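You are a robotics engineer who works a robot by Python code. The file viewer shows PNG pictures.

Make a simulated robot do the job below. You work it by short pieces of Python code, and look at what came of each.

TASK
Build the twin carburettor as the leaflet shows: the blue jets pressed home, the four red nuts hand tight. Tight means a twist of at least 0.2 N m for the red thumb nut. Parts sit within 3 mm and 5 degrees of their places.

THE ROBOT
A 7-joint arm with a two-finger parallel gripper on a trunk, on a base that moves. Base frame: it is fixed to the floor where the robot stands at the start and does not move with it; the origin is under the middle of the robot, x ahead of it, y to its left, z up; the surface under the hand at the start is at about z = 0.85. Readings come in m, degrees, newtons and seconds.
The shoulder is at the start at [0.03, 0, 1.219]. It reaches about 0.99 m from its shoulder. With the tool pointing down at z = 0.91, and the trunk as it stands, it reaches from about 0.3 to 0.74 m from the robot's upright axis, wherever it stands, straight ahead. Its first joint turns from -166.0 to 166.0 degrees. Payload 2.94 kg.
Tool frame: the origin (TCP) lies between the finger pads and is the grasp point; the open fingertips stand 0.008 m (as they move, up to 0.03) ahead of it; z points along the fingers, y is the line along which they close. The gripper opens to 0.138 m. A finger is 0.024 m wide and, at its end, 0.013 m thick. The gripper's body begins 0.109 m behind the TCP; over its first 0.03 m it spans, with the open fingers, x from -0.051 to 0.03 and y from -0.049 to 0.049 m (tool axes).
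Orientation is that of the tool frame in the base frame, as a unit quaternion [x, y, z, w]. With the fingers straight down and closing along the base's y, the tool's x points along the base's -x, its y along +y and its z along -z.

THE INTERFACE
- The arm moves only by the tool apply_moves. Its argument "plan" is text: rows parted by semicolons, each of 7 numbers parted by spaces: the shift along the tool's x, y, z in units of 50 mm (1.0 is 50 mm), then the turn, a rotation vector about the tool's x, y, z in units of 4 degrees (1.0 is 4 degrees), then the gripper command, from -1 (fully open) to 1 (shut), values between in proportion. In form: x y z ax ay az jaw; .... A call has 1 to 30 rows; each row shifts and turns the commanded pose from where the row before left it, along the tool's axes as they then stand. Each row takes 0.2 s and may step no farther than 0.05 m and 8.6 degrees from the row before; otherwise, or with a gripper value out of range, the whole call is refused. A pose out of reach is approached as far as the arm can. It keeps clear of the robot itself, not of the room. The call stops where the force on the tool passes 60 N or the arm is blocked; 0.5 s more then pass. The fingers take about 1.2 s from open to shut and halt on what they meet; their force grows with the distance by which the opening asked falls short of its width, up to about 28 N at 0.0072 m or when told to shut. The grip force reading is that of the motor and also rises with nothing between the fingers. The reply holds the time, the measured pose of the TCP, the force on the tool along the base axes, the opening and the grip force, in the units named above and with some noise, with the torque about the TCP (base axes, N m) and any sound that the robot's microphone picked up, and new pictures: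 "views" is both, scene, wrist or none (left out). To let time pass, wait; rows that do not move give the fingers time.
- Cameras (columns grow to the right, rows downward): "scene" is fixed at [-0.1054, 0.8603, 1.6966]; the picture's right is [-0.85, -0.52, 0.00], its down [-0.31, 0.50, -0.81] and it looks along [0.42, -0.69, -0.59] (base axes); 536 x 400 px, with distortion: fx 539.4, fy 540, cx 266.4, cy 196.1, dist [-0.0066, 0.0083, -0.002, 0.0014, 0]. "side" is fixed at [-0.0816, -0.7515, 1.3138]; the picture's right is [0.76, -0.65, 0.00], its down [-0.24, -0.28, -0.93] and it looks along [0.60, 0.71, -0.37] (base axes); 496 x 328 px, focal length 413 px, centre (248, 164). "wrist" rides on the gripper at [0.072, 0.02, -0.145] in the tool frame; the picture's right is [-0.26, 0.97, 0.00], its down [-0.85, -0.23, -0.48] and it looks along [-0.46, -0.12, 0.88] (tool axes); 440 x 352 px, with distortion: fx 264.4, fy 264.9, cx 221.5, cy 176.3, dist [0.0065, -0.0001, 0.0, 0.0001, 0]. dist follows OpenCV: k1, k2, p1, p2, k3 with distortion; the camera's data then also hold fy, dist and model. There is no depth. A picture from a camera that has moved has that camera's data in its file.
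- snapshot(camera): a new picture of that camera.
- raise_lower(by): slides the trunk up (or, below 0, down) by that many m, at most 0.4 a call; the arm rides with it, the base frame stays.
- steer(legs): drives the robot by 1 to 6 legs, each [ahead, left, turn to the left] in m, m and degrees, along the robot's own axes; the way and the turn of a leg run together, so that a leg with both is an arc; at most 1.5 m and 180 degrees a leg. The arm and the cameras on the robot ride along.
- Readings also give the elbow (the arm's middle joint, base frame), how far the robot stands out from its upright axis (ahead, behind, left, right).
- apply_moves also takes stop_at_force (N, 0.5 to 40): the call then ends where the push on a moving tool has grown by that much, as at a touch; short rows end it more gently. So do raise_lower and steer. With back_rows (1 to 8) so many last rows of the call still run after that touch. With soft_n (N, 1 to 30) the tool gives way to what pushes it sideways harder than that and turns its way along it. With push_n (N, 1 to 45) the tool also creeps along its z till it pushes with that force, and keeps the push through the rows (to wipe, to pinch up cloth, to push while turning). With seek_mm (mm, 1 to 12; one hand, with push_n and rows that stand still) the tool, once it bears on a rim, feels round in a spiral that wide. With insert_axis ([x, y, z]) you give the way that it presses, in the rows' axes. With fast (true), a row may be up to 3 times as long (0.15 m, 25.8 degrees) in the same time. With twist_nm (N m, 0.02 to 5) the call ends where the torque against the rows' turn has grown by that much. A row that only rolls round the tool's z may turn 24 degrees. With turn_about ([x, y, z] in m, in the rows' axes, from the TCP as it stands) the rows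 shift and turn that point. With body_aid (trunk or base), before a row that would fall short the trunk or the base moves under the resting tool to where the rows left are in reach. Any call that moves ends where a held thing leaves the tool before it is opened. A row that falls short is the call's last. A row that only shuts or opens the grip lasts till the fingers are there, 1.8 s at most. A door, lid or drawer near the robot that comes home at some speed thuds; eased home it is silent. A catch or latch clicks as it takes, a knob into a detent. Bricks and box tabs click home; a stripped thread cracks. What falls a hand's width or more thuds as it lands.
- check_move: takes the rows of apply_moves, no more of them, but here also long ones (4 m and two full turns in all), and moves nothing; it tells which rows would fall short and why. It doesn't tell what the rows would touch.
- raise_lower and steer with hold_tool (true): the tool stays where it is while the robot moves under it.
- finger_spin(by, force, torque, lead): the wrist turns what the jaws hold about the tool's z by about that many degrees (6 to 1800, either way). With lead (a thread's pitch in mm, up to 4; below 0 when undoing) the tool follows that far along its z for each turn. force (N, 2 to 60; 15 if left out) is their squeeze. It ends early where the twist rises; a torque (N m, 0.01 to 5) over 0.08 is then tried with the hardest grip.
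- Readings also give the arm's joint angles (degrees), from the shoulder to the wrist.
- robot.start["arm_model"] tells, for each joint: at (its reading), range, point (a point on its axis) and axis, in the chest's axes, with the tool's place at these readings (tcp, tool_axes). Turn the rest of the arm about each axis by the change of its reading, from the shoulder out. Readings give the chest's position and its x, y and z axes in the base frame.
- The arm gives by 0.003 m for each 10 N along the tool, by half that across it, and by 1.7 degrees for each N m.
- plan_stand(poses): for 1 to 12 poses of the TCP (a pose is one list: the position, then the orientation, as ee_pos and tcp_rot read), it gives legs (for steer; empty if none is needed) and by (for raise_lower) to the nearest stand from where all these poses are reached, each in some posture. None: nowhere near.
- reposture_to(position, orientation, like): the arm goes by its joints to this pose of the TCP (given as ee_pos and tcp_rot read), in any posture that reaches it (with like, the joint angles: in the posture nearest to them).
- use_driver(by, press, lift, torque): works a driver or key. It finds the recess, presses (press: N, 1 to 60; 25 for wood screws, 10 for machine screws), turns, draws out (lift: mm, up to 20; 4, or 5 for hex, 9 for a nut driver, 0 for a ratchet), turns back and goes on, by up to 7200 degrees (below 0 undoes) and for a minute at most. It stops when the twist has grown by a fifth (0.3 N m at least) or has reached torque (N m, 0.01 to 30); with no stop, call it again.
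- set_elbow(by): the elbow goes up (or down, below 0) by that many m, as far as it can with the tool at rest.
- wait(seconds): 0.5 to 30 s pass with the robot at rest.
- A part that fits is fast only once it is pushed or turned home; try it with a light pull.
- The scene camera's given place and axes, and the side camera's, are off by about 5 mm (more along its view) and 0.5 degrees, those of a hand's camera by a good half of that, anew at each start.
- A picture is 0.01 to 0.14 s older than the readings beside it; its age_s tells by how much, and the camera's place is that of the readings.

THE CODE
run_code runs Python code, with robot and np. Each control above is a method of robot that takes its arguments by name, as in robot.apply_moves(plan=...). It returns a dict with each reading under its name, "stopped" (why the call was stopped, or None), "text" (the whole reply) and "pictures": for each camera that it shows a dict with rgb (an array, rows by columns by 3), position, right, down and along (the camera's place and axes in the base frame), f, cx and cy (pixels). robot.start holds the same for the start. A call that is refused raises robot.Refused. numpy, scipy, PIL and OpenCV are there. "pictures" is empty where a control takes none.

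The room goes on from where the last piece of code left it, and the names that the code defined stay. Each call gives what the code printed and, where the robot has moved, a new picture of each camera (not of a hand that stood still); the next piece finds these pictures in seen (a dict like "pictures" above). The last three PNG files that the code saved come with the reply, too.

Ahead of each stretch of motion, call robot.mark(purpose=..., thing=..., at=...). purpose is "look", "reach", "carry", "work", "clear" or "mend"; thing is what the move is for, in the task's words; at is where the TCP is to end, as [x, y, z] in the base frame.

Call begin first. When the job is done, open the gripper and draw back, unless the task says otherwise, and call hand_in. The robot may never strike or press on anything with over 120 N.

Request:
begin()

```text
The code runs in /workdir/runs/start0.
time_s: 0.0
ee_pos: [0.2401, -0.2474, 1.2403]
tcp_rot: [0.001, 1.0, 0.0, 0.0]
force: [0.6, 0.6, -0.4]
torque: [0.0, 0.02, 0.03]
opening: 0.1381
finger_force: 0.1
joint angles: [-20.3, -19.1, -56.5, 115.3, -16.3, 76.1, -30.7]
elbow: [-0.0548, -0.0598, 1.5646]
trunk travel left (down, up): [-0.439, 0.015]
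robot x, y, heading: [-0.0048, -0.0008, -0.0]
stands out: [0.291, 0.283, 0.283, 0.34]
chest position: [-0.0005, 0.0002, 1.2191]
chest axes: [[1.0, 0.0, 0.0], [0.0, 1.0, 0.0], [0.0, 0.0, 1.0]]
at 0 s; pictures: scene, wrist, side
```

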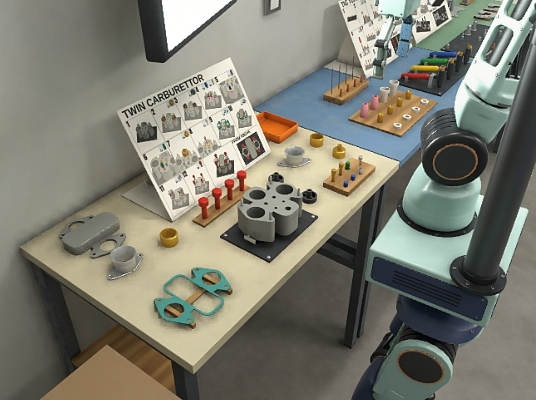

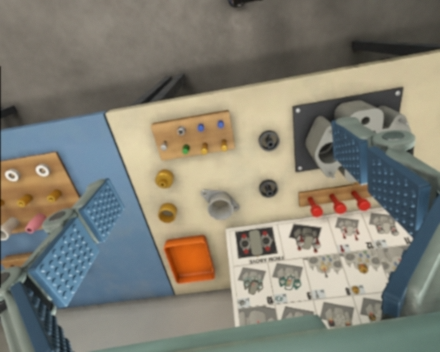

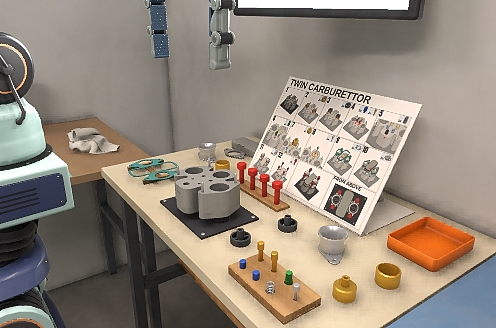

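```python
import cv2, json
from PIL import Image
print(robot.start.keys())
print(robot.start['arm_model'])
P=robot.start['pictures']
for k,v in P.items():
    print(k,{a:(b if a!='rgb' else b.shape) for a,b in v.items()})
def up(img,box,s,name):
    x0,y0,x1,y1=box
    c=img[y0:y1,x0:x1]
    c=cv2.resize(c,None,fx=s,fy=s,interpolation=cv2.INTER_CUBIC)
    Image.fromarray(c).save(name)
up(P['scene']['rgb'],(100,45,290,230),6,'a.png')
up(P['side']['rgb'],(235,65,435,245),6,'b.png')
up(P['wrist']['rgb'],(130,70,440,340),4,'c.png')
```

```text
dict_keys(['stopped', 'text', 'time_s', 'ee_pos', 'tcp_rot', 'force', 'torque', 'opening', 'finger_force', 'joint angles', 'elbow', 'trunk travel left (down, up)', 'robot x, y, heading', 'stands out', 'chest position', 'chest axes', 'pictures', 'arm_model'])
{'at': [-20.29, -19.1, -56.52, 115.3, -16.33, 76.07, -30.7], 'range': [[-164.0, 164.0], [-84.0, 118.0], [-147.0, 147.0], [2.0, 147.0], [-164.0, 164.0], [-115.0, 115.0], [-172.0, 172.0]], 'point': [[0.03, 0.0, -0.14], [0.03, 0.0, 0.0], [-0.0031, -0.0123, 0.1021], [-0.0539, -0.0614, 0.3464], [0.0415, -0.1292, 0.3513], [0.2402, -0.2471, 0.294], [0.2402, -0.2471, 0.224]], 'axis': [[0.0, 0.0, -1.0], [-0.3467, 0.938, 0.0], [-0.3069, -0.1134, 0.945], [0.548, 0.7907, 0.2729], [0.8346, -0.4954, -0.2407], [0.5104, 0.8599, 0.0001], [0.0001, 0.0, -1.0]], 'slides': [False, False, False, False, False, False, False], 'tcp': [0.2402, -0.2471, 0.022], 'tool_axes': [[-1.0, -0.0001, -0.0001], [-0.0001, 1.0, 0.0], [0.0001, 0.0, -1.0]]}
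scene {'position': array([-0.1054,  0.8603,  1.6966]), 'right': array([-0.8524, -0.5229,  0.    ]), 'down': array([-0.3095,  0.5045, -0.806 ]), 'along': array([ 0.4215, -0.687 , -0.5919]), 'f': 539.4, 'cx': 266.4, 'cy': 196.1, 'fy': 540.0, 'dist': array([-0.0066,  0.0083, -0.002 ,  0.0014,  0.    ]), 'model': 'radial', 'age_s': 0.034, 'rgb': (400, 536, 3)}
wrist {'position': array([ 0.1682, -0.2274,  1.3847]), 'right': array([2.615e-01, 9.652e-01, 7.000e-04]), 'down': array([ 0.8492, -0.2304,  0.4753]), 'along': array([ 0.4589, -0.1237, -0.8799]), 'f': 264.4, 'cx': 221.5, 'cy': 176.3, 'fy': 264.9, 'dist': array([ 0.0065, -0.0001,  0.    ,  0.0001,  0.    ]), 'model': 'radial', 'age_s': 0.027, 'rgb': (352, 440, 3)}
side {'position': array([-0.0816, -0.7515,  1.3138]), 'right': array([ 0.7619, -0.6477,  0.    ]), 'down': array([-0.2391, -0.2813, -0.9294]), 'along': array([ 0.6019,  0.7081, -0.3691]), 'f': 413.1, 'cx': 248.0, 'cy': 164.0, 'age_s': 0.036, 'rgb': (328, 496, 3)}
at 0 s; pictures: a.png, b.png, c.png
```

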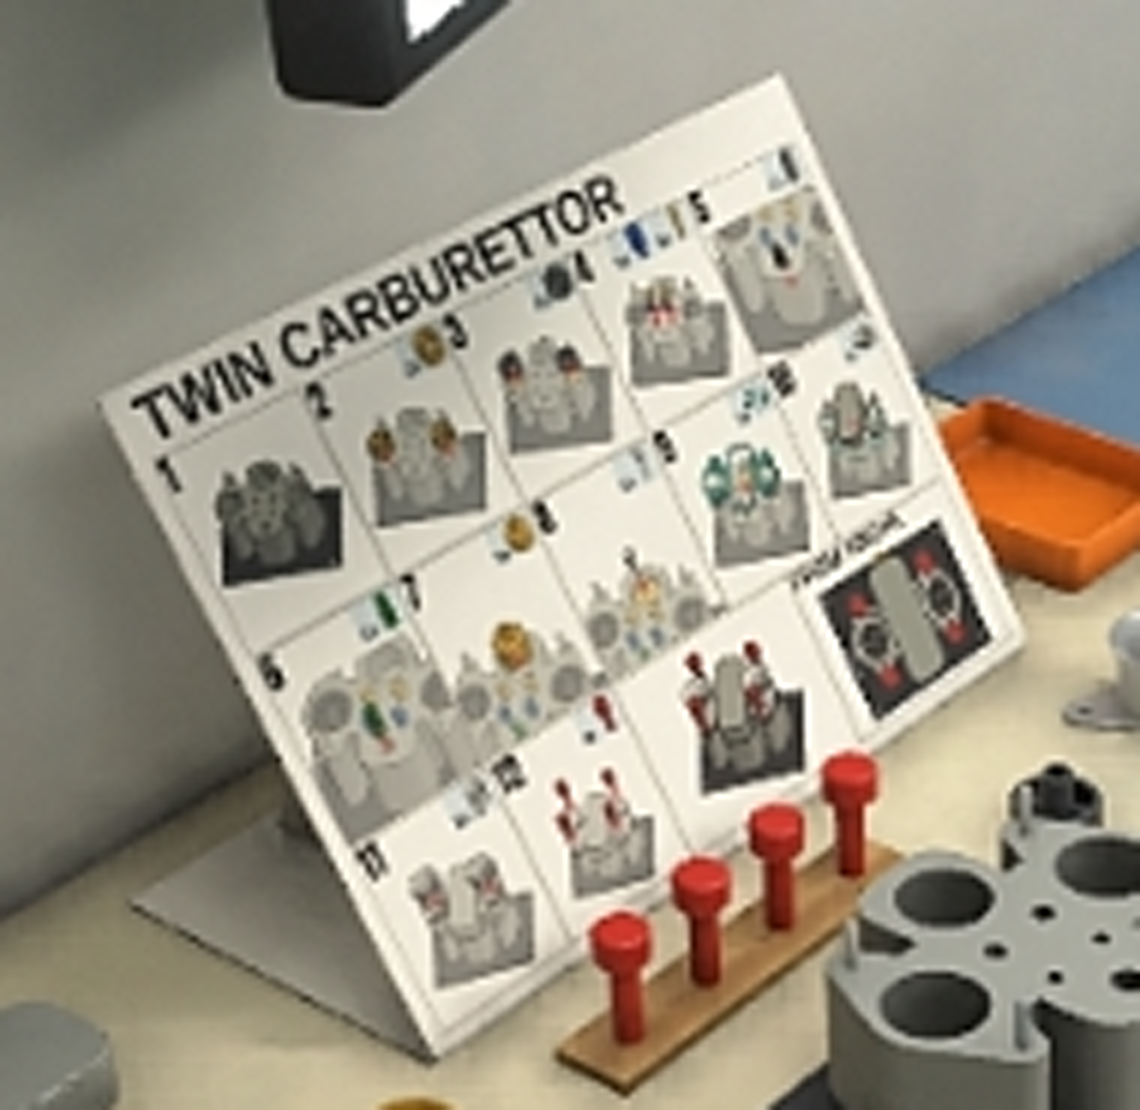

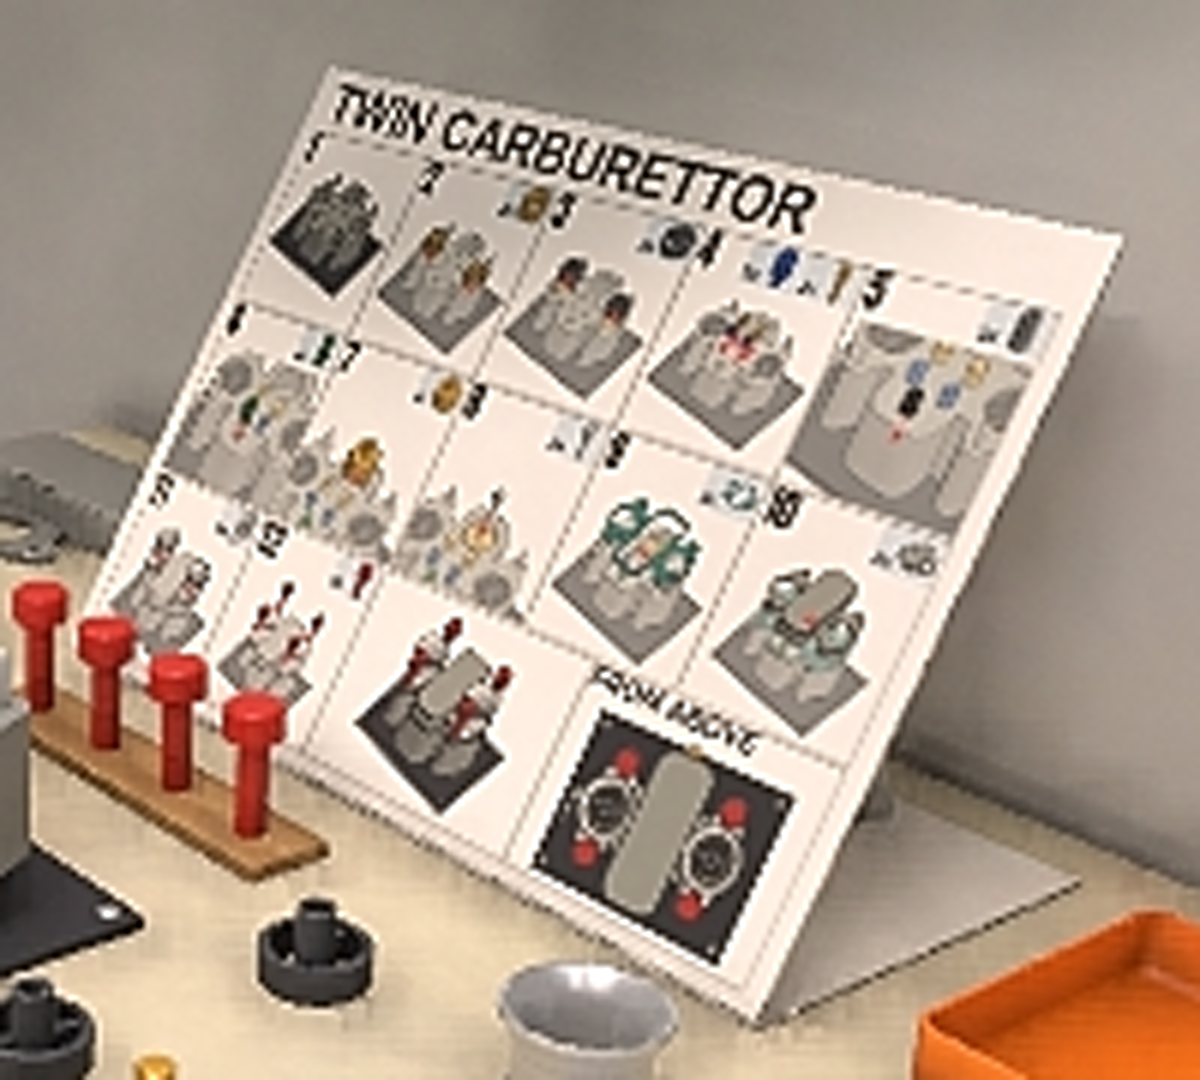

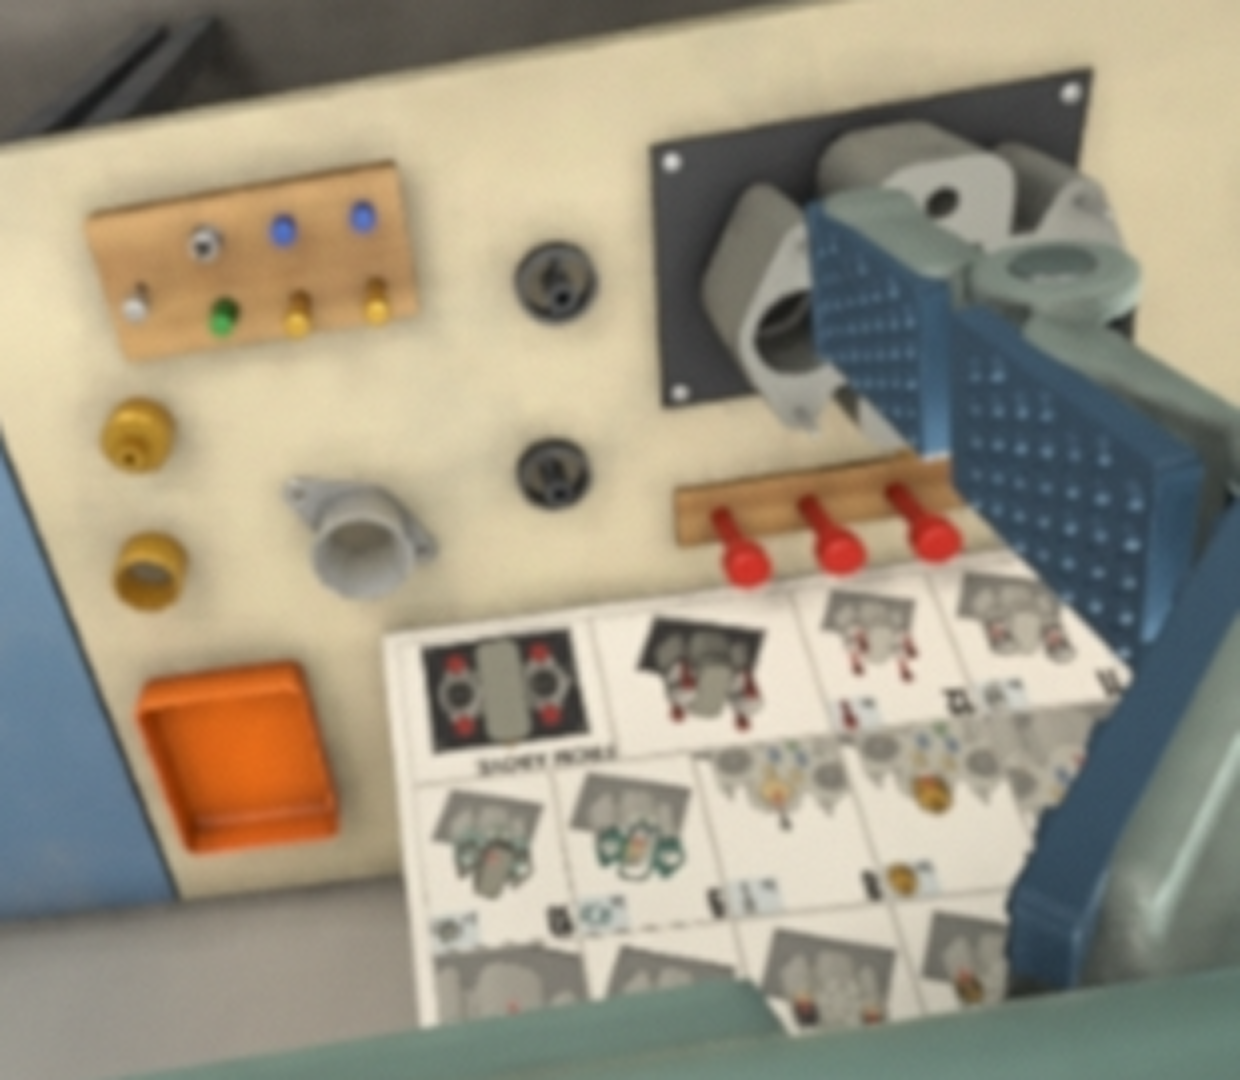

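```python
def avg(cam,n=8):
    ims=[];p=None
    for i in range(n):
        r=robot.snapshot(camera=cam)
        p=r['pictures'][cam]
        ims.append(p['rgb'].astype(np.float32))
    p=dict(p); p['rgb']=np.clip(np.mean(ims,0)+.5,0,255).astype(np.uint8); p['sd']=np.std(ims,0).mean()
    return p
S0=avg('scene');D0=avg('side');W0=avg('wrist')
print(S0['sd'],D0['sd'],W0['sd'])
r=robot.snapshot(camera='side');print(r['text'])
up(S0['rgb'],(210,110,390,270),6,'a.png')
up(S0['rgb'],(50,195,250,340),6,'b.png')
up(D0['rgb'],(115,130,420,328),4,'c.png')
```

```text
0.6884254 0.6966928 5.409199
taken
at 0 s; pictures: a.png, b.png, c.png
```

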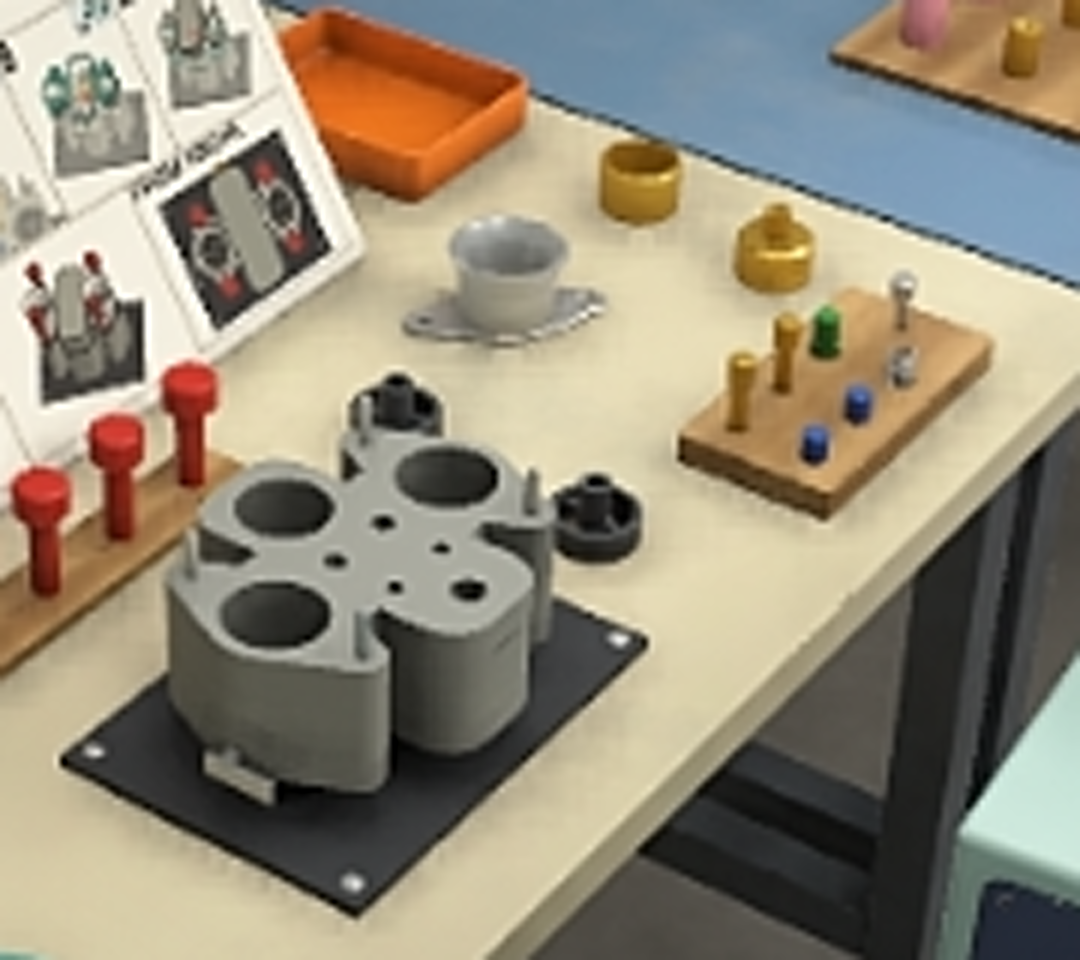

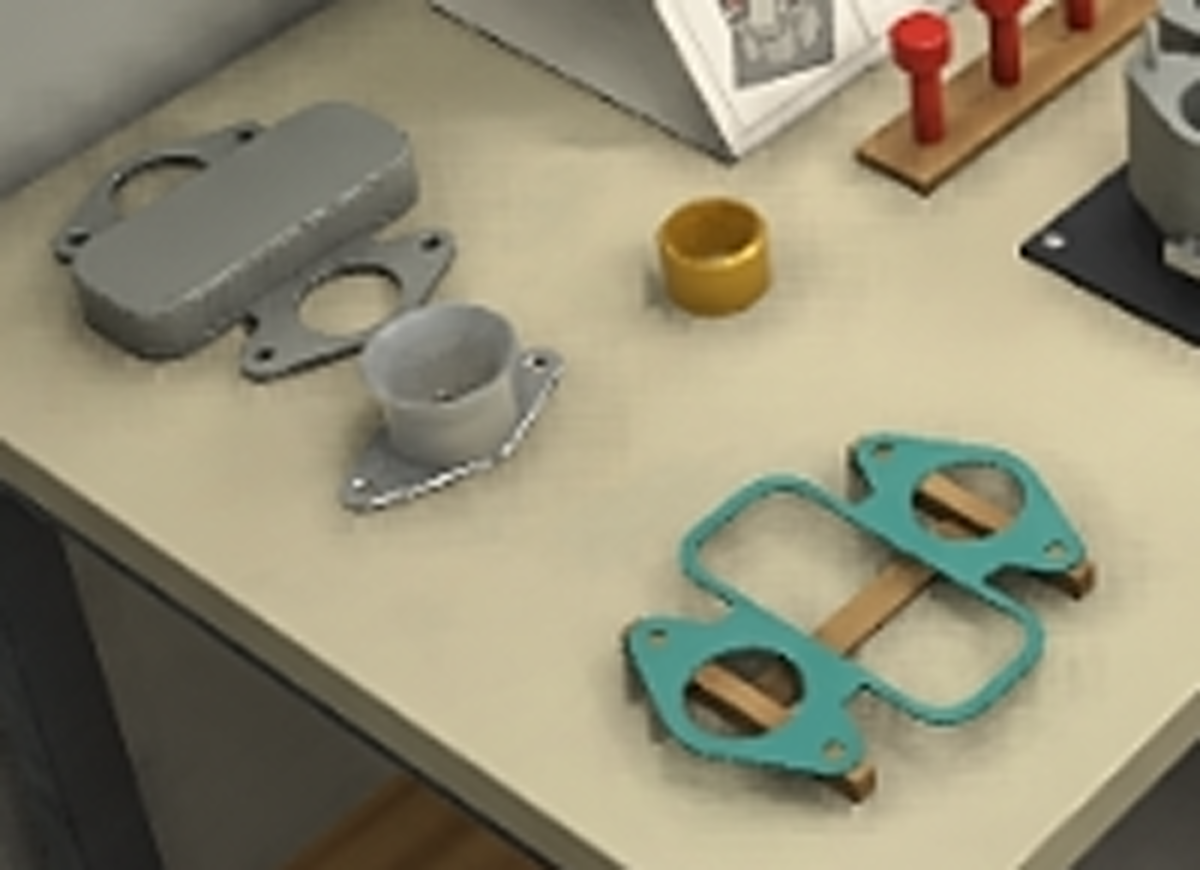

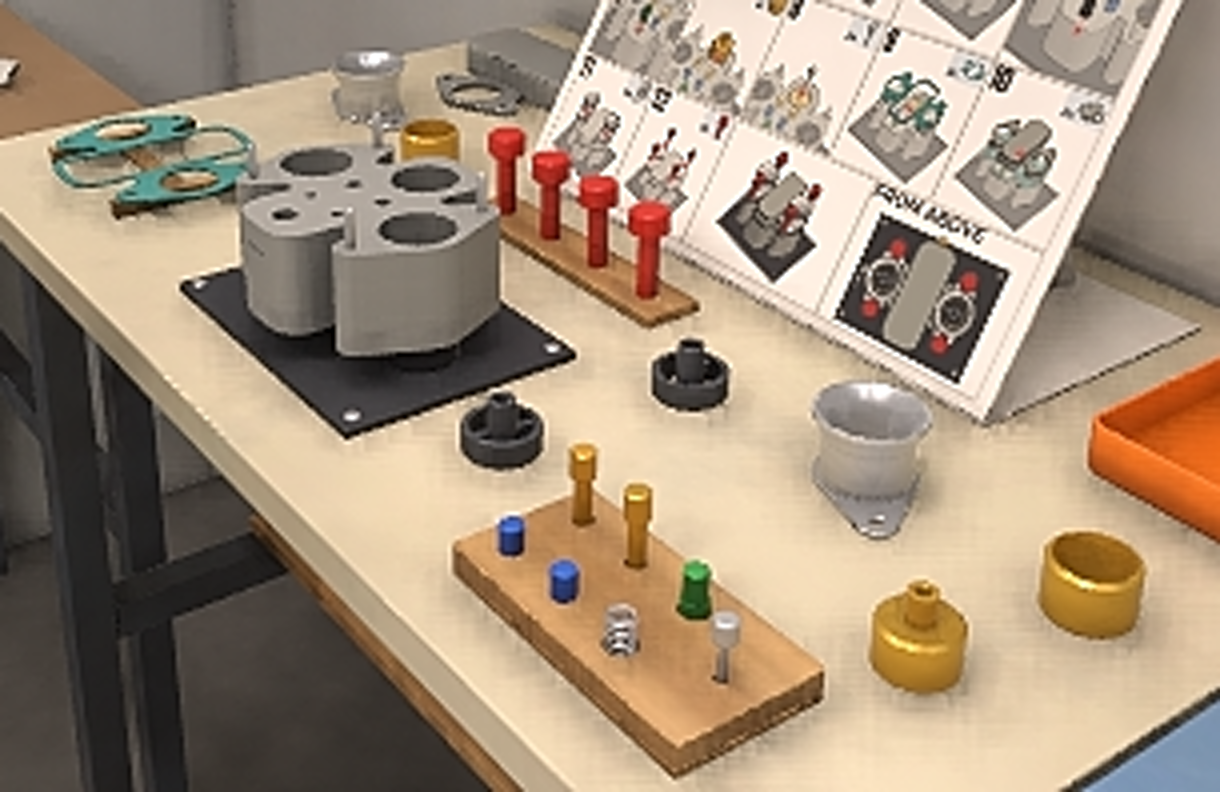

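```python
from scipy.spatial.transform import Rotation as Rot
from scipy.optimize import least_squares
np.set_printoptions(precision=4,suppress=True,linewidth=160)
def camR(c):
    M=np.array([c['right'],c['down'],c['along']],float)
    U,_,Vt=np.linalg.svd(M); return U@Vt
def Kd(c):
    K=np.array([[c['f'],0,c['cx']],[0,c.get('fy',c['f']),c['cy']],[0,0,1.]])
    return K,np.array(c.get('dist',np.zeros(5)),float)
def proj(c,X):
    X=np.asarray(X,float); sh=X.shape[:-1]
    Y=(X.reshape(-1,3)-c['position'])@camR(c).T
    K,d=Kd(c)
    x=Y[:,0]/Y[:,2];y=Y[:,1]/Y[:,2];r2=x*x+y*y
    k=1+d[0]*r2+d[1]*r2**2+d[4]*r2**3
    xd=x*k+2*d[2]*x*y+d[3]*(r2+2*x*x); yd=y*k+d[2]*(r2+2*y*y)+2*d[3]*x*y
    return np.stack([K[0,0]*xd+K[0,2],K[1,1]*yd+K[1,2]],-1).reshape(sh+(2,))
def ray(c,uv):
    K,d=Kd(c)
    n=cv2.undistortPoints(np.array(uv,float).reshape(-1,1,2),K,d).reshape(-1,2)
    v=np.c_[n,np.ones(len(n))]@camR(c)
    v/=np.linalg.norm(v,axis=1)[:,None]
    return v[0] if np.ndim(uv)==1 else v
def onz(c,uv,z):
    v=ray(c,uv); t=(z-c['position'][2])/v[...,2]
    return c['position']+v*np.asarray(t)[...,None]
def tri(obs):
    A=np.zeros((3,3));b=np.zeros(3)
    for c,uv in obs:
        v=ray(c,uv);M=np.eye(3)-np.outer(v,v);A+=M;b+=M@c['position']
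    X=np.linalg.solve(A,b)
    return X,[np.round(proj(c,X)-np.array(uv),1) for c,uv in obs]
def U(box,s,p): return ((p[0]+.5)/s-.5+box[0],(p[1]+.5)/s-.5+box[1])
sa=lambda *p:U((210,110),6,p); sb=lambda *p:U((50,195),6,p); sc=lambda *p:U((115,130),4,p); wc=lambda *p:U((130,70),4,p)
sl=lambda *p:U((100,45),6,p); dl=lambda *p:U((235,65),6,p)
pts={
'screw_nearR':[(S0,sa(618,637)),(D0,sc(351,415)),(W0,wc(671,161))],
'screw_nearL':[(S0,sa(352,882)),(D0,sc(199,285)),(W0,wc(1071,93))],
'screw_farR':[(D0,sc(552,348)),(W0,wc(680,392))],
'blue1':[(S0,sa(816,433)),(D0,sc(511,522)),(W0,wc(363,218))],
'blue2':[(S0,sa(859,393)),(D0,sc(564,567)),(W0,wc(284,232))],
'tube1':[(S0,sa(741,359)),(D0,sc(583,450)),(W0,wc(376,311))],
'tube2':[(S0,sa(787,320)),(D0,sc(637,490)),(W0,wc(297,324))],
'green':[(S0,sa(826,313)),(D0,sc(696,567)),(W0,wc(222,323))],
'needle':[(S0,sa(903,278)),(D0,sc(726,618)),(W0,wc(133,309))],
'spring':[(S0,sa(903,354)),(D0,sc(621,612)),(W0,wc(203,245))],
'float':[(S0,sa(778,210)),(D0,sc(922,586)),(W0,wc(130,457))],
'ventR':[(S0,sa(641,157)),(D0,sc(1093,555)),(W0,wc(148,582))],
'ventL':[(S0,sb(714,230)),(D0,sc(430,128))],
'auxN':[(S0,sa(596,481)),(D0,sc(502,398)),(W0,wc(562,297))],
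'auxF':[(S0,sa(397,380)),(D0,sc(690,344)),(W0,wc(561,492))],
'trumpR':[(S0,sa(509,246)),(D0,sc(872,407)),(W0,wc(363,556))],
'trumpL':[(S0,sb(441,357)),(D0,sc(369,62))],
'nut4':[(S0,sa(190,378)),(D0,sc(649,210)),(W0,wc(747,567))],
'nut3':[(S0,sa(117,431)),(D0,sc(598,183)),(W0,wc(841,554))],
'nut2':[(S0,sa(41,484)),(D0,sc(551,158)),(W0,wc(937,541))],
'nut1':[(S0,sb(921,32)),(D0,sc(506,135))],
'barrelR':[(S0,sa(447,476)),(D0,sc(419,229))],
'barrelL':[(S0,sa(275,614)),(D0,sc(317,161))],
'bowl':[(S0,sa(284,507)),(D0,sc(427,179))],
'pump':[(S0,sa(469,589)),(D0,sc(285,214)),(W0,wc(942,202))],
'leafTL':[(S0,sl(98,402)),(D0,dl(332,66))],
'leafTR':[(S0,sl(779,72)),(D0,dl(1123,236))],
'leafBR':[(S0,sl(1026,645)),(D0,dl(757,1024)),(W0,wc(385,635))],
}
X0={}
for k,o in pts.items():
    X,e=tri(o);X0[k]=X;print(k,X,e)
```

```text
screw_nearR [ 0.3439 -0.1095  0.8514] [array([3.2, 1.4]), array([ 2.7, -0.3]), array([2.9, 1.3])]
screw_nearL [0.3604 0.0807 0.8522] [array([2.8, 2.2]), array([ 2.2, -0.9]), array([1.8, 1. ])]
screw_farR [ 0.466  -0.1268  0.856 ] [array([ 0.9, -0.4]), array([ 0.2, -1. ])]
blue1 [ 0.3259 -0.2644  0.8726] [array([3.3, 0.6]), array([2.9, 0.2]), array([3.7, 1.5])]
blue2 [ 0.3227 -0.3045  0.8722] [array([3.4, 0.5]), array([3. , 0.1]), array([3.8, 1.5])]
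tube1 [ 0.3665 -0.2682  0.8957] [array([3.3, 0.6]), array([2.9, 0.3]), array([4. , 1.4])]
tube2 [ 0.3627 -0.3081  0.896 ] [array([3.3, 0.5]), array([3. , 0.2]), array([4. , 1.4])]
green [ 0.3595 -0.3483  0.879 ] [array([3.4, 0.5]), array([2.9, 0.2]), array([4. , 1.7])]
needle [ 0.3377 -0.3866  0.8859] [array([3.6, 0.1]), array([3.2, 0.2]), array([4.5, 1.5])]
spring [ 0.3186 -0.3448  0.8733] [array([3.4, 0.1]), array([2.9, 0.4]), array([4.3, 1.6])]
float [ 0.42   -0.4214  0.8805] [array([ 2.9, -0.1]), array([2.8, 0.7]), array([4.2, 1. ])]
ventR [ 0.5092 -0.4478  0.8693] [array([2.5, 0.2]), array([2.6, 0.4]), array([3.4, 0.9])]
ventL [0.5936 0.1562 0.8762] [array([0.8, 1.4]), array([ 0.8, -1. ])]
auxN [ 0.3921 -0.1772  0.8733] [array([2.8, 1.1]), array([ 2.5, -0. ]), array([3. , 1.1])]
auxF [ 0.5076 -0.199   0.8732] [array([2.1, 1. ]), array([ 2.3, -0.2]), array([2.5, 0.7])]
trumpR [ 0.5153 -0.3169  0.8825] [array([2.1, 0.3]), array([2. , 0.6]), array([2.9, 0.9])]
trumpL [0.6226 0.2751 0.8888] [array([0.7, 1.2]), array([ 0.6, -0.8])]
nut4 [ 0.5611 -0.1096  0.9068] [array([1.9, 1. ]), array([1.9, 0.2]), array([2.7, 0.8])]
nut3 [ 0.5655 -0.0592  0.9068] [array([1.8, 1. ]), array([1.8, 0.2]), array([2.6, 0.8])]
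nut2 [ 0.5697 -0.0092  0.9074] [array([1.7, 1.2]), array([ 1.6, -0. ]), array([2.3, 0.8])]
nut1 [0.5739 0.0445 0.9094] [array([0.8, 1.4]), array([ 0.9, -1.1])]
barrelR [ 0.4144 -0.0737  0.9297] [array([0.9, 1.4]), array([ 1.2, -1.4])]
barrelL [0.4235 0.0419 0.9318] [array([1. , 1.6]), array([ 1.2, -1.3])]
bowl [ 0.4595 -0.0208  0.9301] [array([0.8, 1.4]), array([ 1. , -1.3])]
pump [ 0.3666 -0.0149  0.9297] [array([2.4, 1.5]), array([ 2.1, -0.2]), array([2.7, 0.9])]
leafTL [0.7842 0.0815 1.1117] [array([-0. , -0.1]), array([-0.1,  0.1])]
leafTR [ 0.752  -0.3362  1.1094] [array([-0. , -0.2]), array([-0.1,  0.3])]
leafBR [ 0.6028 -0.3268  0.8444] [array([1.5, 0.2]), array([2.1, 0.2]), array([2.3, 0.1])]
at 0 s; pictures: none, as the robot has not moved
```

```python
def adj(c,p):
    # p: 3 position shift (camera axes), 3 rotation (camera axes, rad)
    R=camR(c); c2=dict(c)
    c2['position']=np.array(c['position'])+p[:3]@R
    R2=Rot.from_rotvec(p[3:6]).as_matrix().T@R
    c2['right'],c2['down'],c2['along']=R2
    return c2
names=list(pts)
cid={id(S0):0,id(D0):1,id(W0):2}; C0=[S0,D0,W0]
sig=np.array([[.004,.004,.007,.007,.007,.007]]*2+[[.0025,.0025,.004,.004,.004,.004]])
def res(x):
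    cs=[adj(C0[i],x[6*i:6*i+6]) for i in range(3)]
    X=x[18:].reshape(-1,3);r=[]
    for j,k in enumerate(names):
        for c,uv in pts[k]: r+=list((proj(cs[cid[id(c)]],X[j])-uv)/.4)
    g=lambda k:X[names.index(k)]
    for a,b in [('screw_nearR','screw_nearL'),('screw_nearR','screw_farR'),('nut1','nut4'),('nut2','nut3'),('nut1','nut2'),('barrelR','barrelL'),('bowl','pump'),('bowl','barrelL'),('ventL','ventR'),('trumpL','trumpR'),('auxN','auxF'),('blue1','blue2'),('tube1','tube2'),('leafTL','leafTR')]:
        r.append((g(a)[2]-g(b)[2])/.0005)
    return np.r_[r,x[:18]/sig.ravel()]
sol=least_squares(res,np.r_[np.zeros(18),np.array([X0[k] for k in names]).ravel()])
print(sol.cost,sol.x[:18].reshape(3,6))
X1=dict(zip(names,sol.x[18:].reshape(-1,3)))
for k in names: print(k,X1[k])
cp=sol.x[:18].reshape(3,6)
S1,D1,W1=[adj(C0[i],cp[i]) for i in range(3)]
def rect(c,O,ex,ey,w,h,ppm,interp=cv2.INTER_CUBIC):
    u,v=np.meshgrid(np.arange(int(w*ppm))/ppm,np.arange(int(h*ppm))/ppm)
    X=np.array(O)+u[...,None]*np.array(ex)+v[...,None]*np.array(ey)
    uv=proj(c,X).astype(np.float32)
    return cv2.remap(c['rgb'],uv[...,0],uv[...,1],interp)
LO=X1['leafTL'];Lx=X1['leafTR']-LO;Lw=np.linalg.norm(Lx);Lx/=Lw;Ly=X1['leafBR']-X1['leafTR'];Lh=np.linalg.norm(Ly);Ly/=Lh
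print(Lw,Lh,Lx,Ly)
for c,n in ((S1,'a'),(D1,'b'),(W1,'c')):
    Image.fromarray(rect(c,LO,Lx,Ly,Lw,Lh,3400)).save(n+'.png')
```

```text
18.892271206539515 [[ 0.0029 -0.0019 -0.0066  0.0031  0.0099 -0.0008]
 [ 0.0015  0.0003  0.0056  0.0031  0.0022 -0.0006]
 [ 0.0004 -0.0002  0.0019 -0.0013 -0.0004  0.0013]]
screw_nearR [ 0.3379 -0.117   0.8601]
screw_nearL [0.3557 0.0713 0.86  ]
screw_farR [ 0.4664 -0.129   0.8601]
blue1 [ 0.319  -0.2697  0.8826]
blue2 [ 0.3155 -0.3091  0.8825]
tube1 [ 0.3585 -0.2736  0.9059]
tube2 [ 0.3547 -0.3128  0.906 ]
green [ 0.3512 -0.3523  0.8895]
needle [ 0.3294 -0.3899  0.8966]
spring [ 0.3112 -0.3488  0.8841]
float [ 0.4099 -0.424   0.8921]
ventR [ 0.4971 -0.4498  0.8814]
ventL [0.5868 0.1436 0.8815]
auxN [ 0.3845 -0.1839  0.8832]
auxF [ 0.498  -0.2054  0.8832]
trumpR [ 0.5046 -0.3214  0.8934]
trumpL [0.6168 0.2629 0.8933]
nut4 [ 0.5514 -0.1176  0.9157]
nut3 [ 0.5561 -0.068   0.9156]
nut2 [ 0.5609 -0.0185  0.9156]
nut1 [0.5657 0.0317 0.9157]
barrelR [ 0.406  -0.0872  0.9367]
barrelL [0.4168 0.0284 0.9369]
bowl [ 0.4514 -0.034   0.9368]
pump [ 0.3611 -0.0239  0.937 ]
leafTL [0.7757 0.0694 1.1161]
leafTR [ 0.7367 -0.3454  1.1163]
leafBR [ 0.5904 -0.331   0.8562]
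0.41656407554216685 0.2987418609862761 [-0.0935 -0.9956  0.0003] [-0.4898  0.048  -0.8705]
at 0 s; pictures: a.png, b.png, c.png
```

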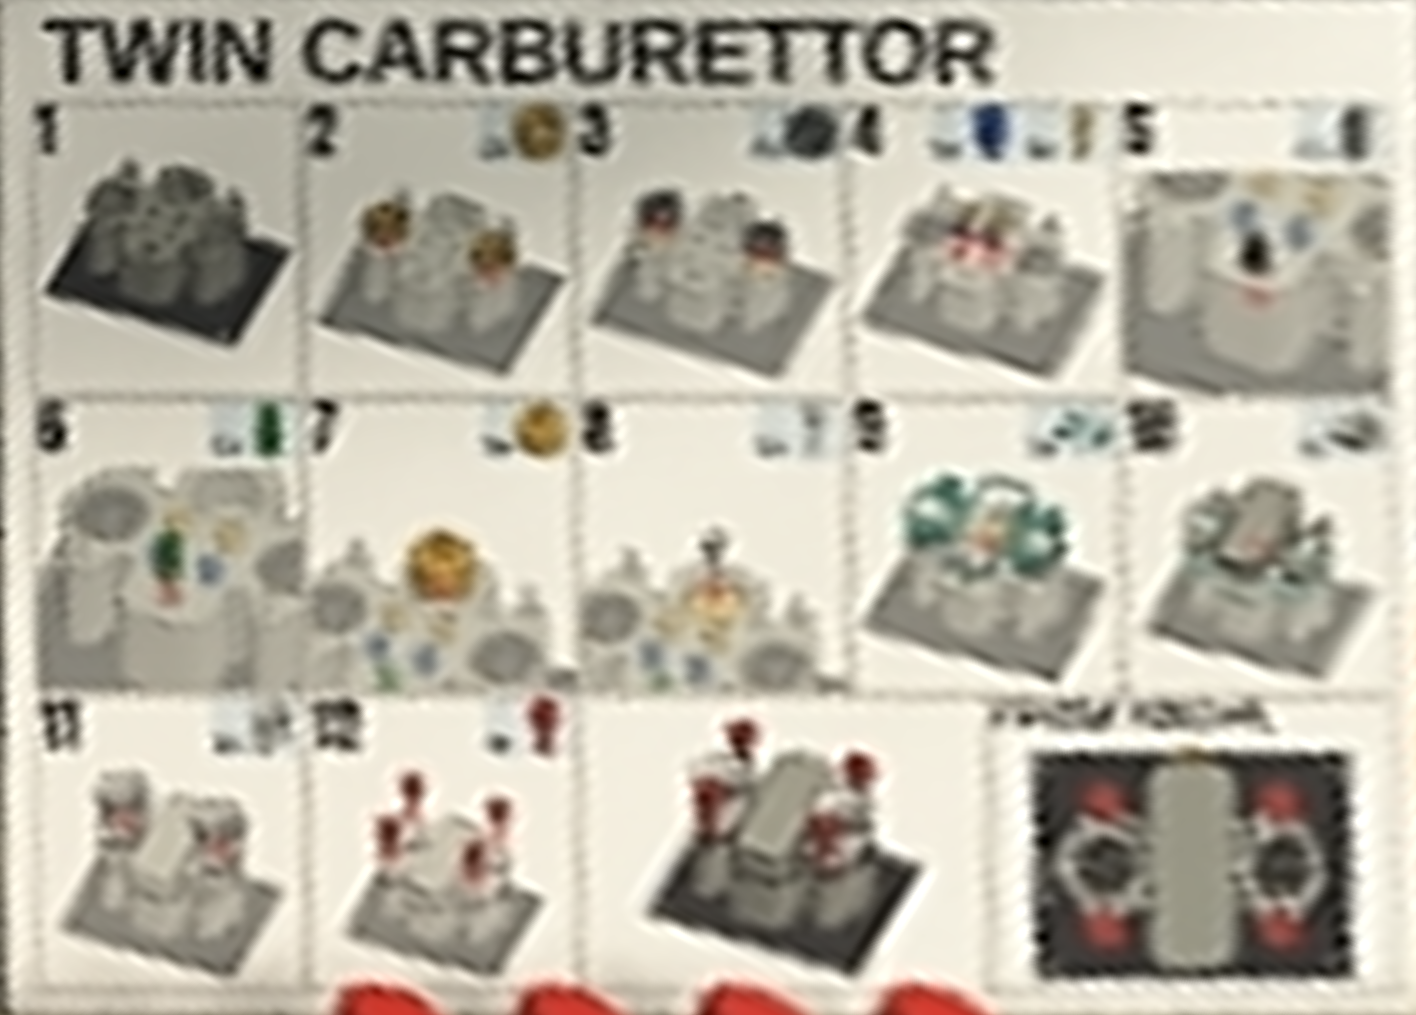

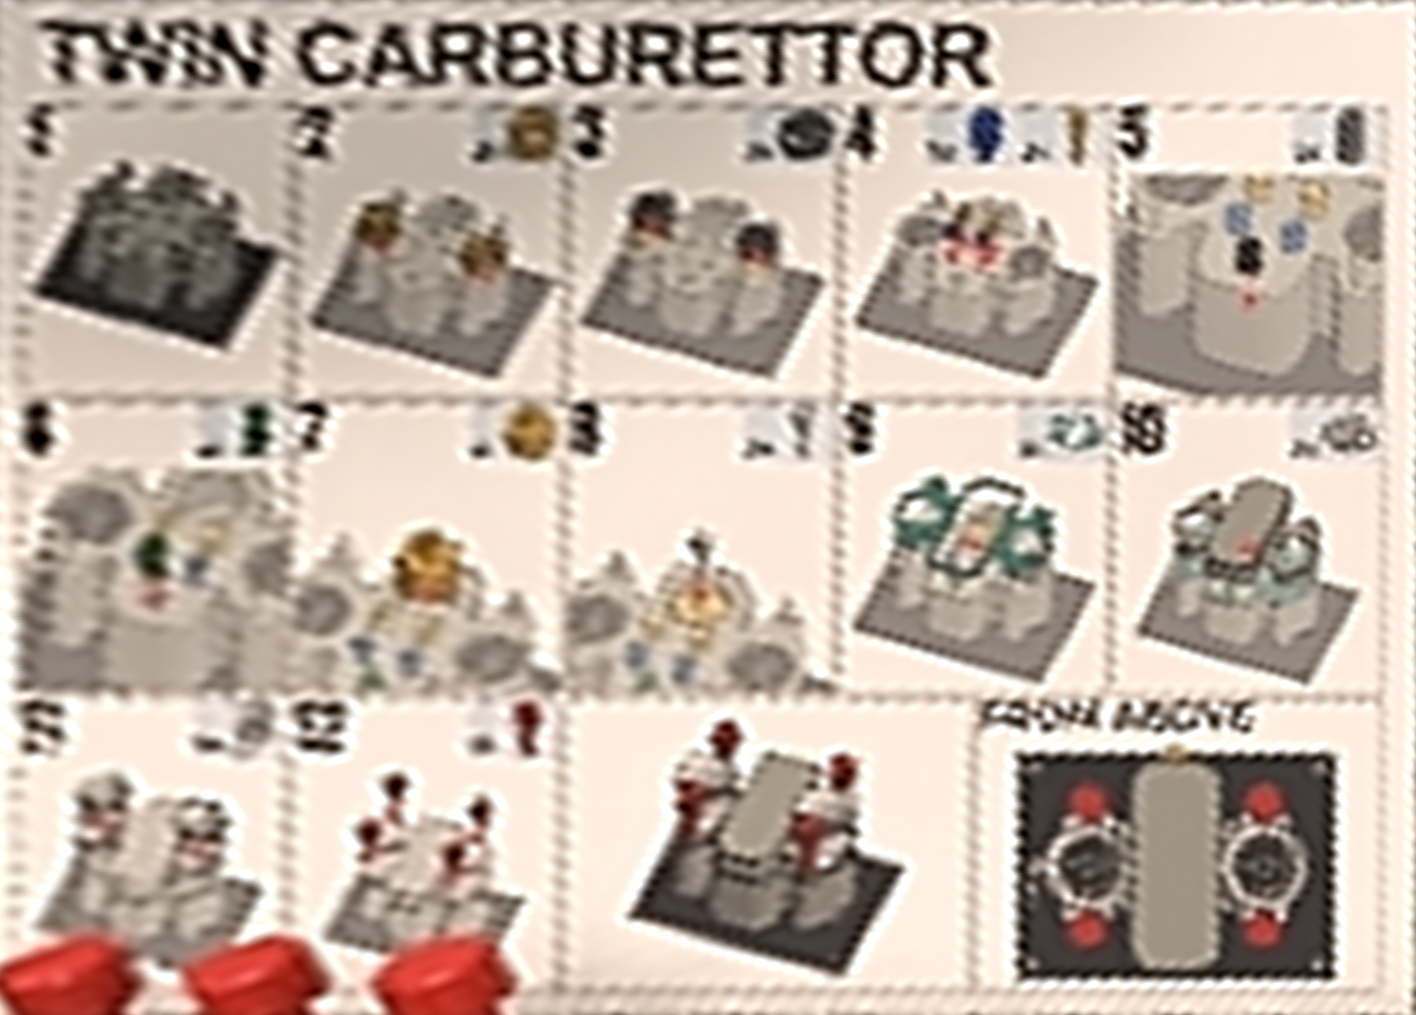

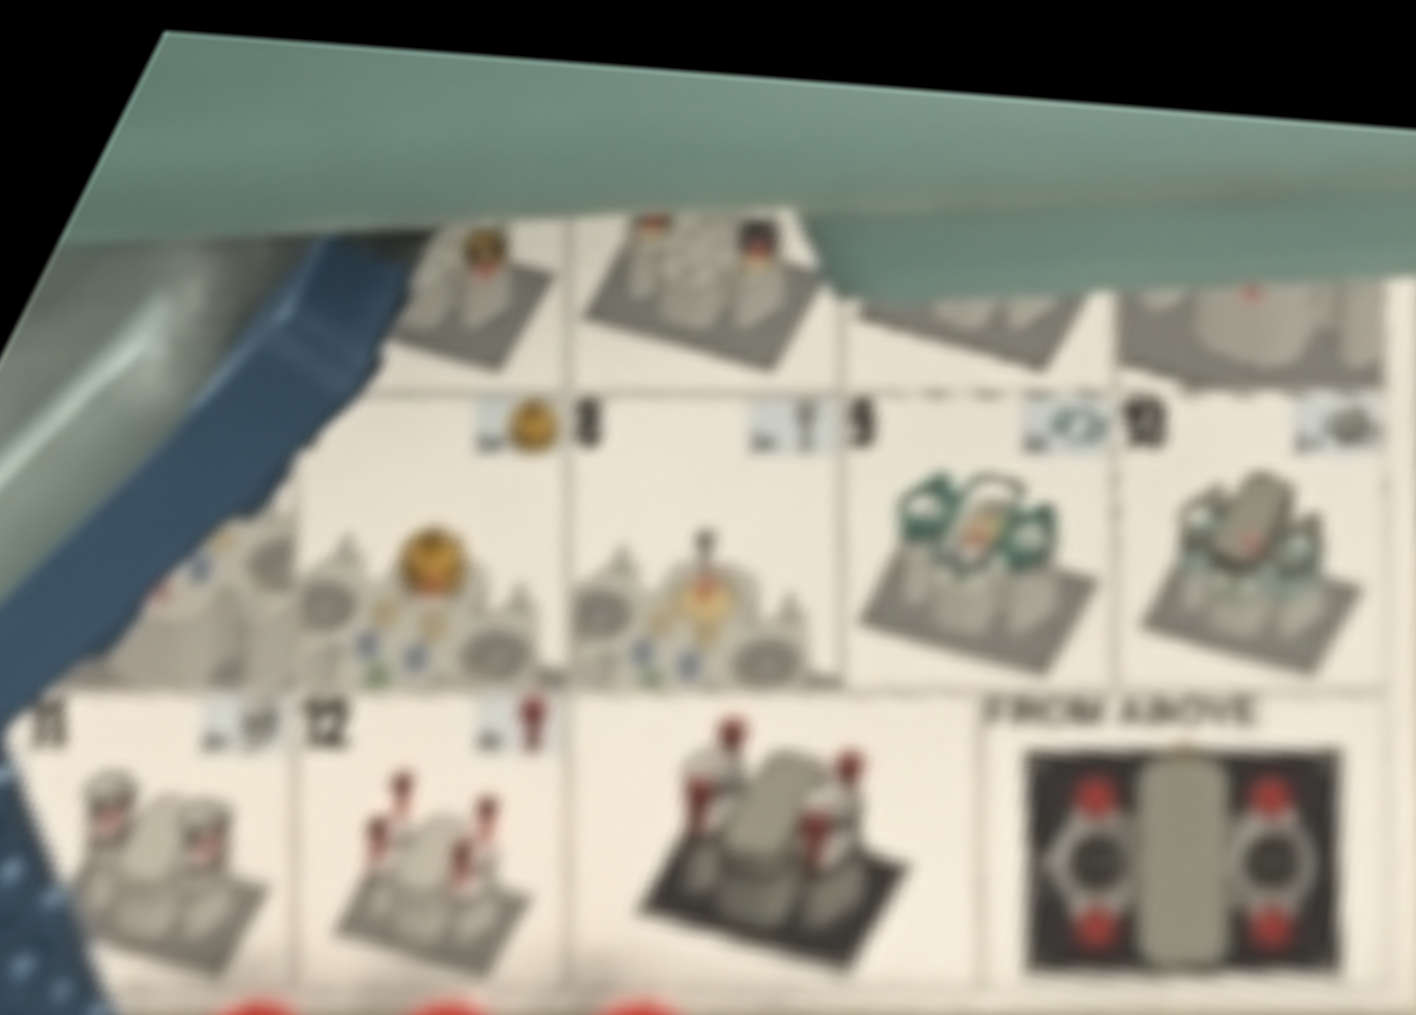

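```python
from PIL import ImageDraw
def top(c,cx,cy,z,h,ppm,grid=.01,yaw=0,w=None):
    # picture: up = +x(yawed), right = -y
    w=w or h
    a=np.radians(yaw);ex=np.array([np.cos(a),np.sin(a),0]);ey=np.array([-np.sin(a),np.cos(a),0])
    O=np.array([cx,cy,z])+ex*h+ey*w
    im=Image.fromarray(rect(c,O,-ey,-ex,2*w,2*h,ppm))
    if grid:
        d=ImageDraw.Draw(im)
        x0,y0=(cx,cy) if yaw==0 else (0,0)
        for gx in np.arange(np.ceil((x0-h)/grid),(x0+h)/grid+.01)*grid:
            v=(x0+h-gx)*ppm; d.text((1,v-5),'%d'%round(gx*1000),fill=(255,0,255))
            for gy in np.arange(np.ceil((y0-w)/grid),(y0+w)/grid+.01)*grid:
                u=(y0+w-gy)*ppm; d.line([u-2,v,u+2,v],fill=(255,0,255)); d.line([u,v-2,u,v+2],fill=(255,0,255))
        for gy in np.arange(np.ceil((y0-w)/grid),(y0+w)/grid+.01)*grid:
            d.text(((y0+w-gy)*ppm-8,1),'%d'%round(gy*1000),fill=(255,0,255))
    return np.array(im)
def save(n,*ims):
    H=max(i.shape[0] for i in ims)
    Image.fromarray(np.hstack([np.pad(i,((0,H-i.shape[0]),(0,4),(0,0))) for i in ims])).save(n+'.png')
BC=(X1['barrelL']+X1['barrelR'])/2; d=X1['barrelL']-X1['barrelR']; byaw=np.degrees(np.arctan2(-d[0],d[1])); print(BC,byaw,np.linalg.norm(d))
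save('a',top(S1,BC[0],BC[1],.9368,.09,4000,yaw=byaw,w=.1),top(D1,BC[0],BC[1],.9368,.09,4000,yaw=byaw,w=.1))
save('b',top(S1,.55,.27,.86,.26,2400,grid=.02,w=.18))
save('c',top(W1,.45,-.28,.858,.2,2400,grid=.02,w=.25))
```

```text
[ 0.4114 -0.0294  0.9368] -5.357018850889758 0.11611675084506151
at 0 s; pictures: a.png, b.png, c.png
```

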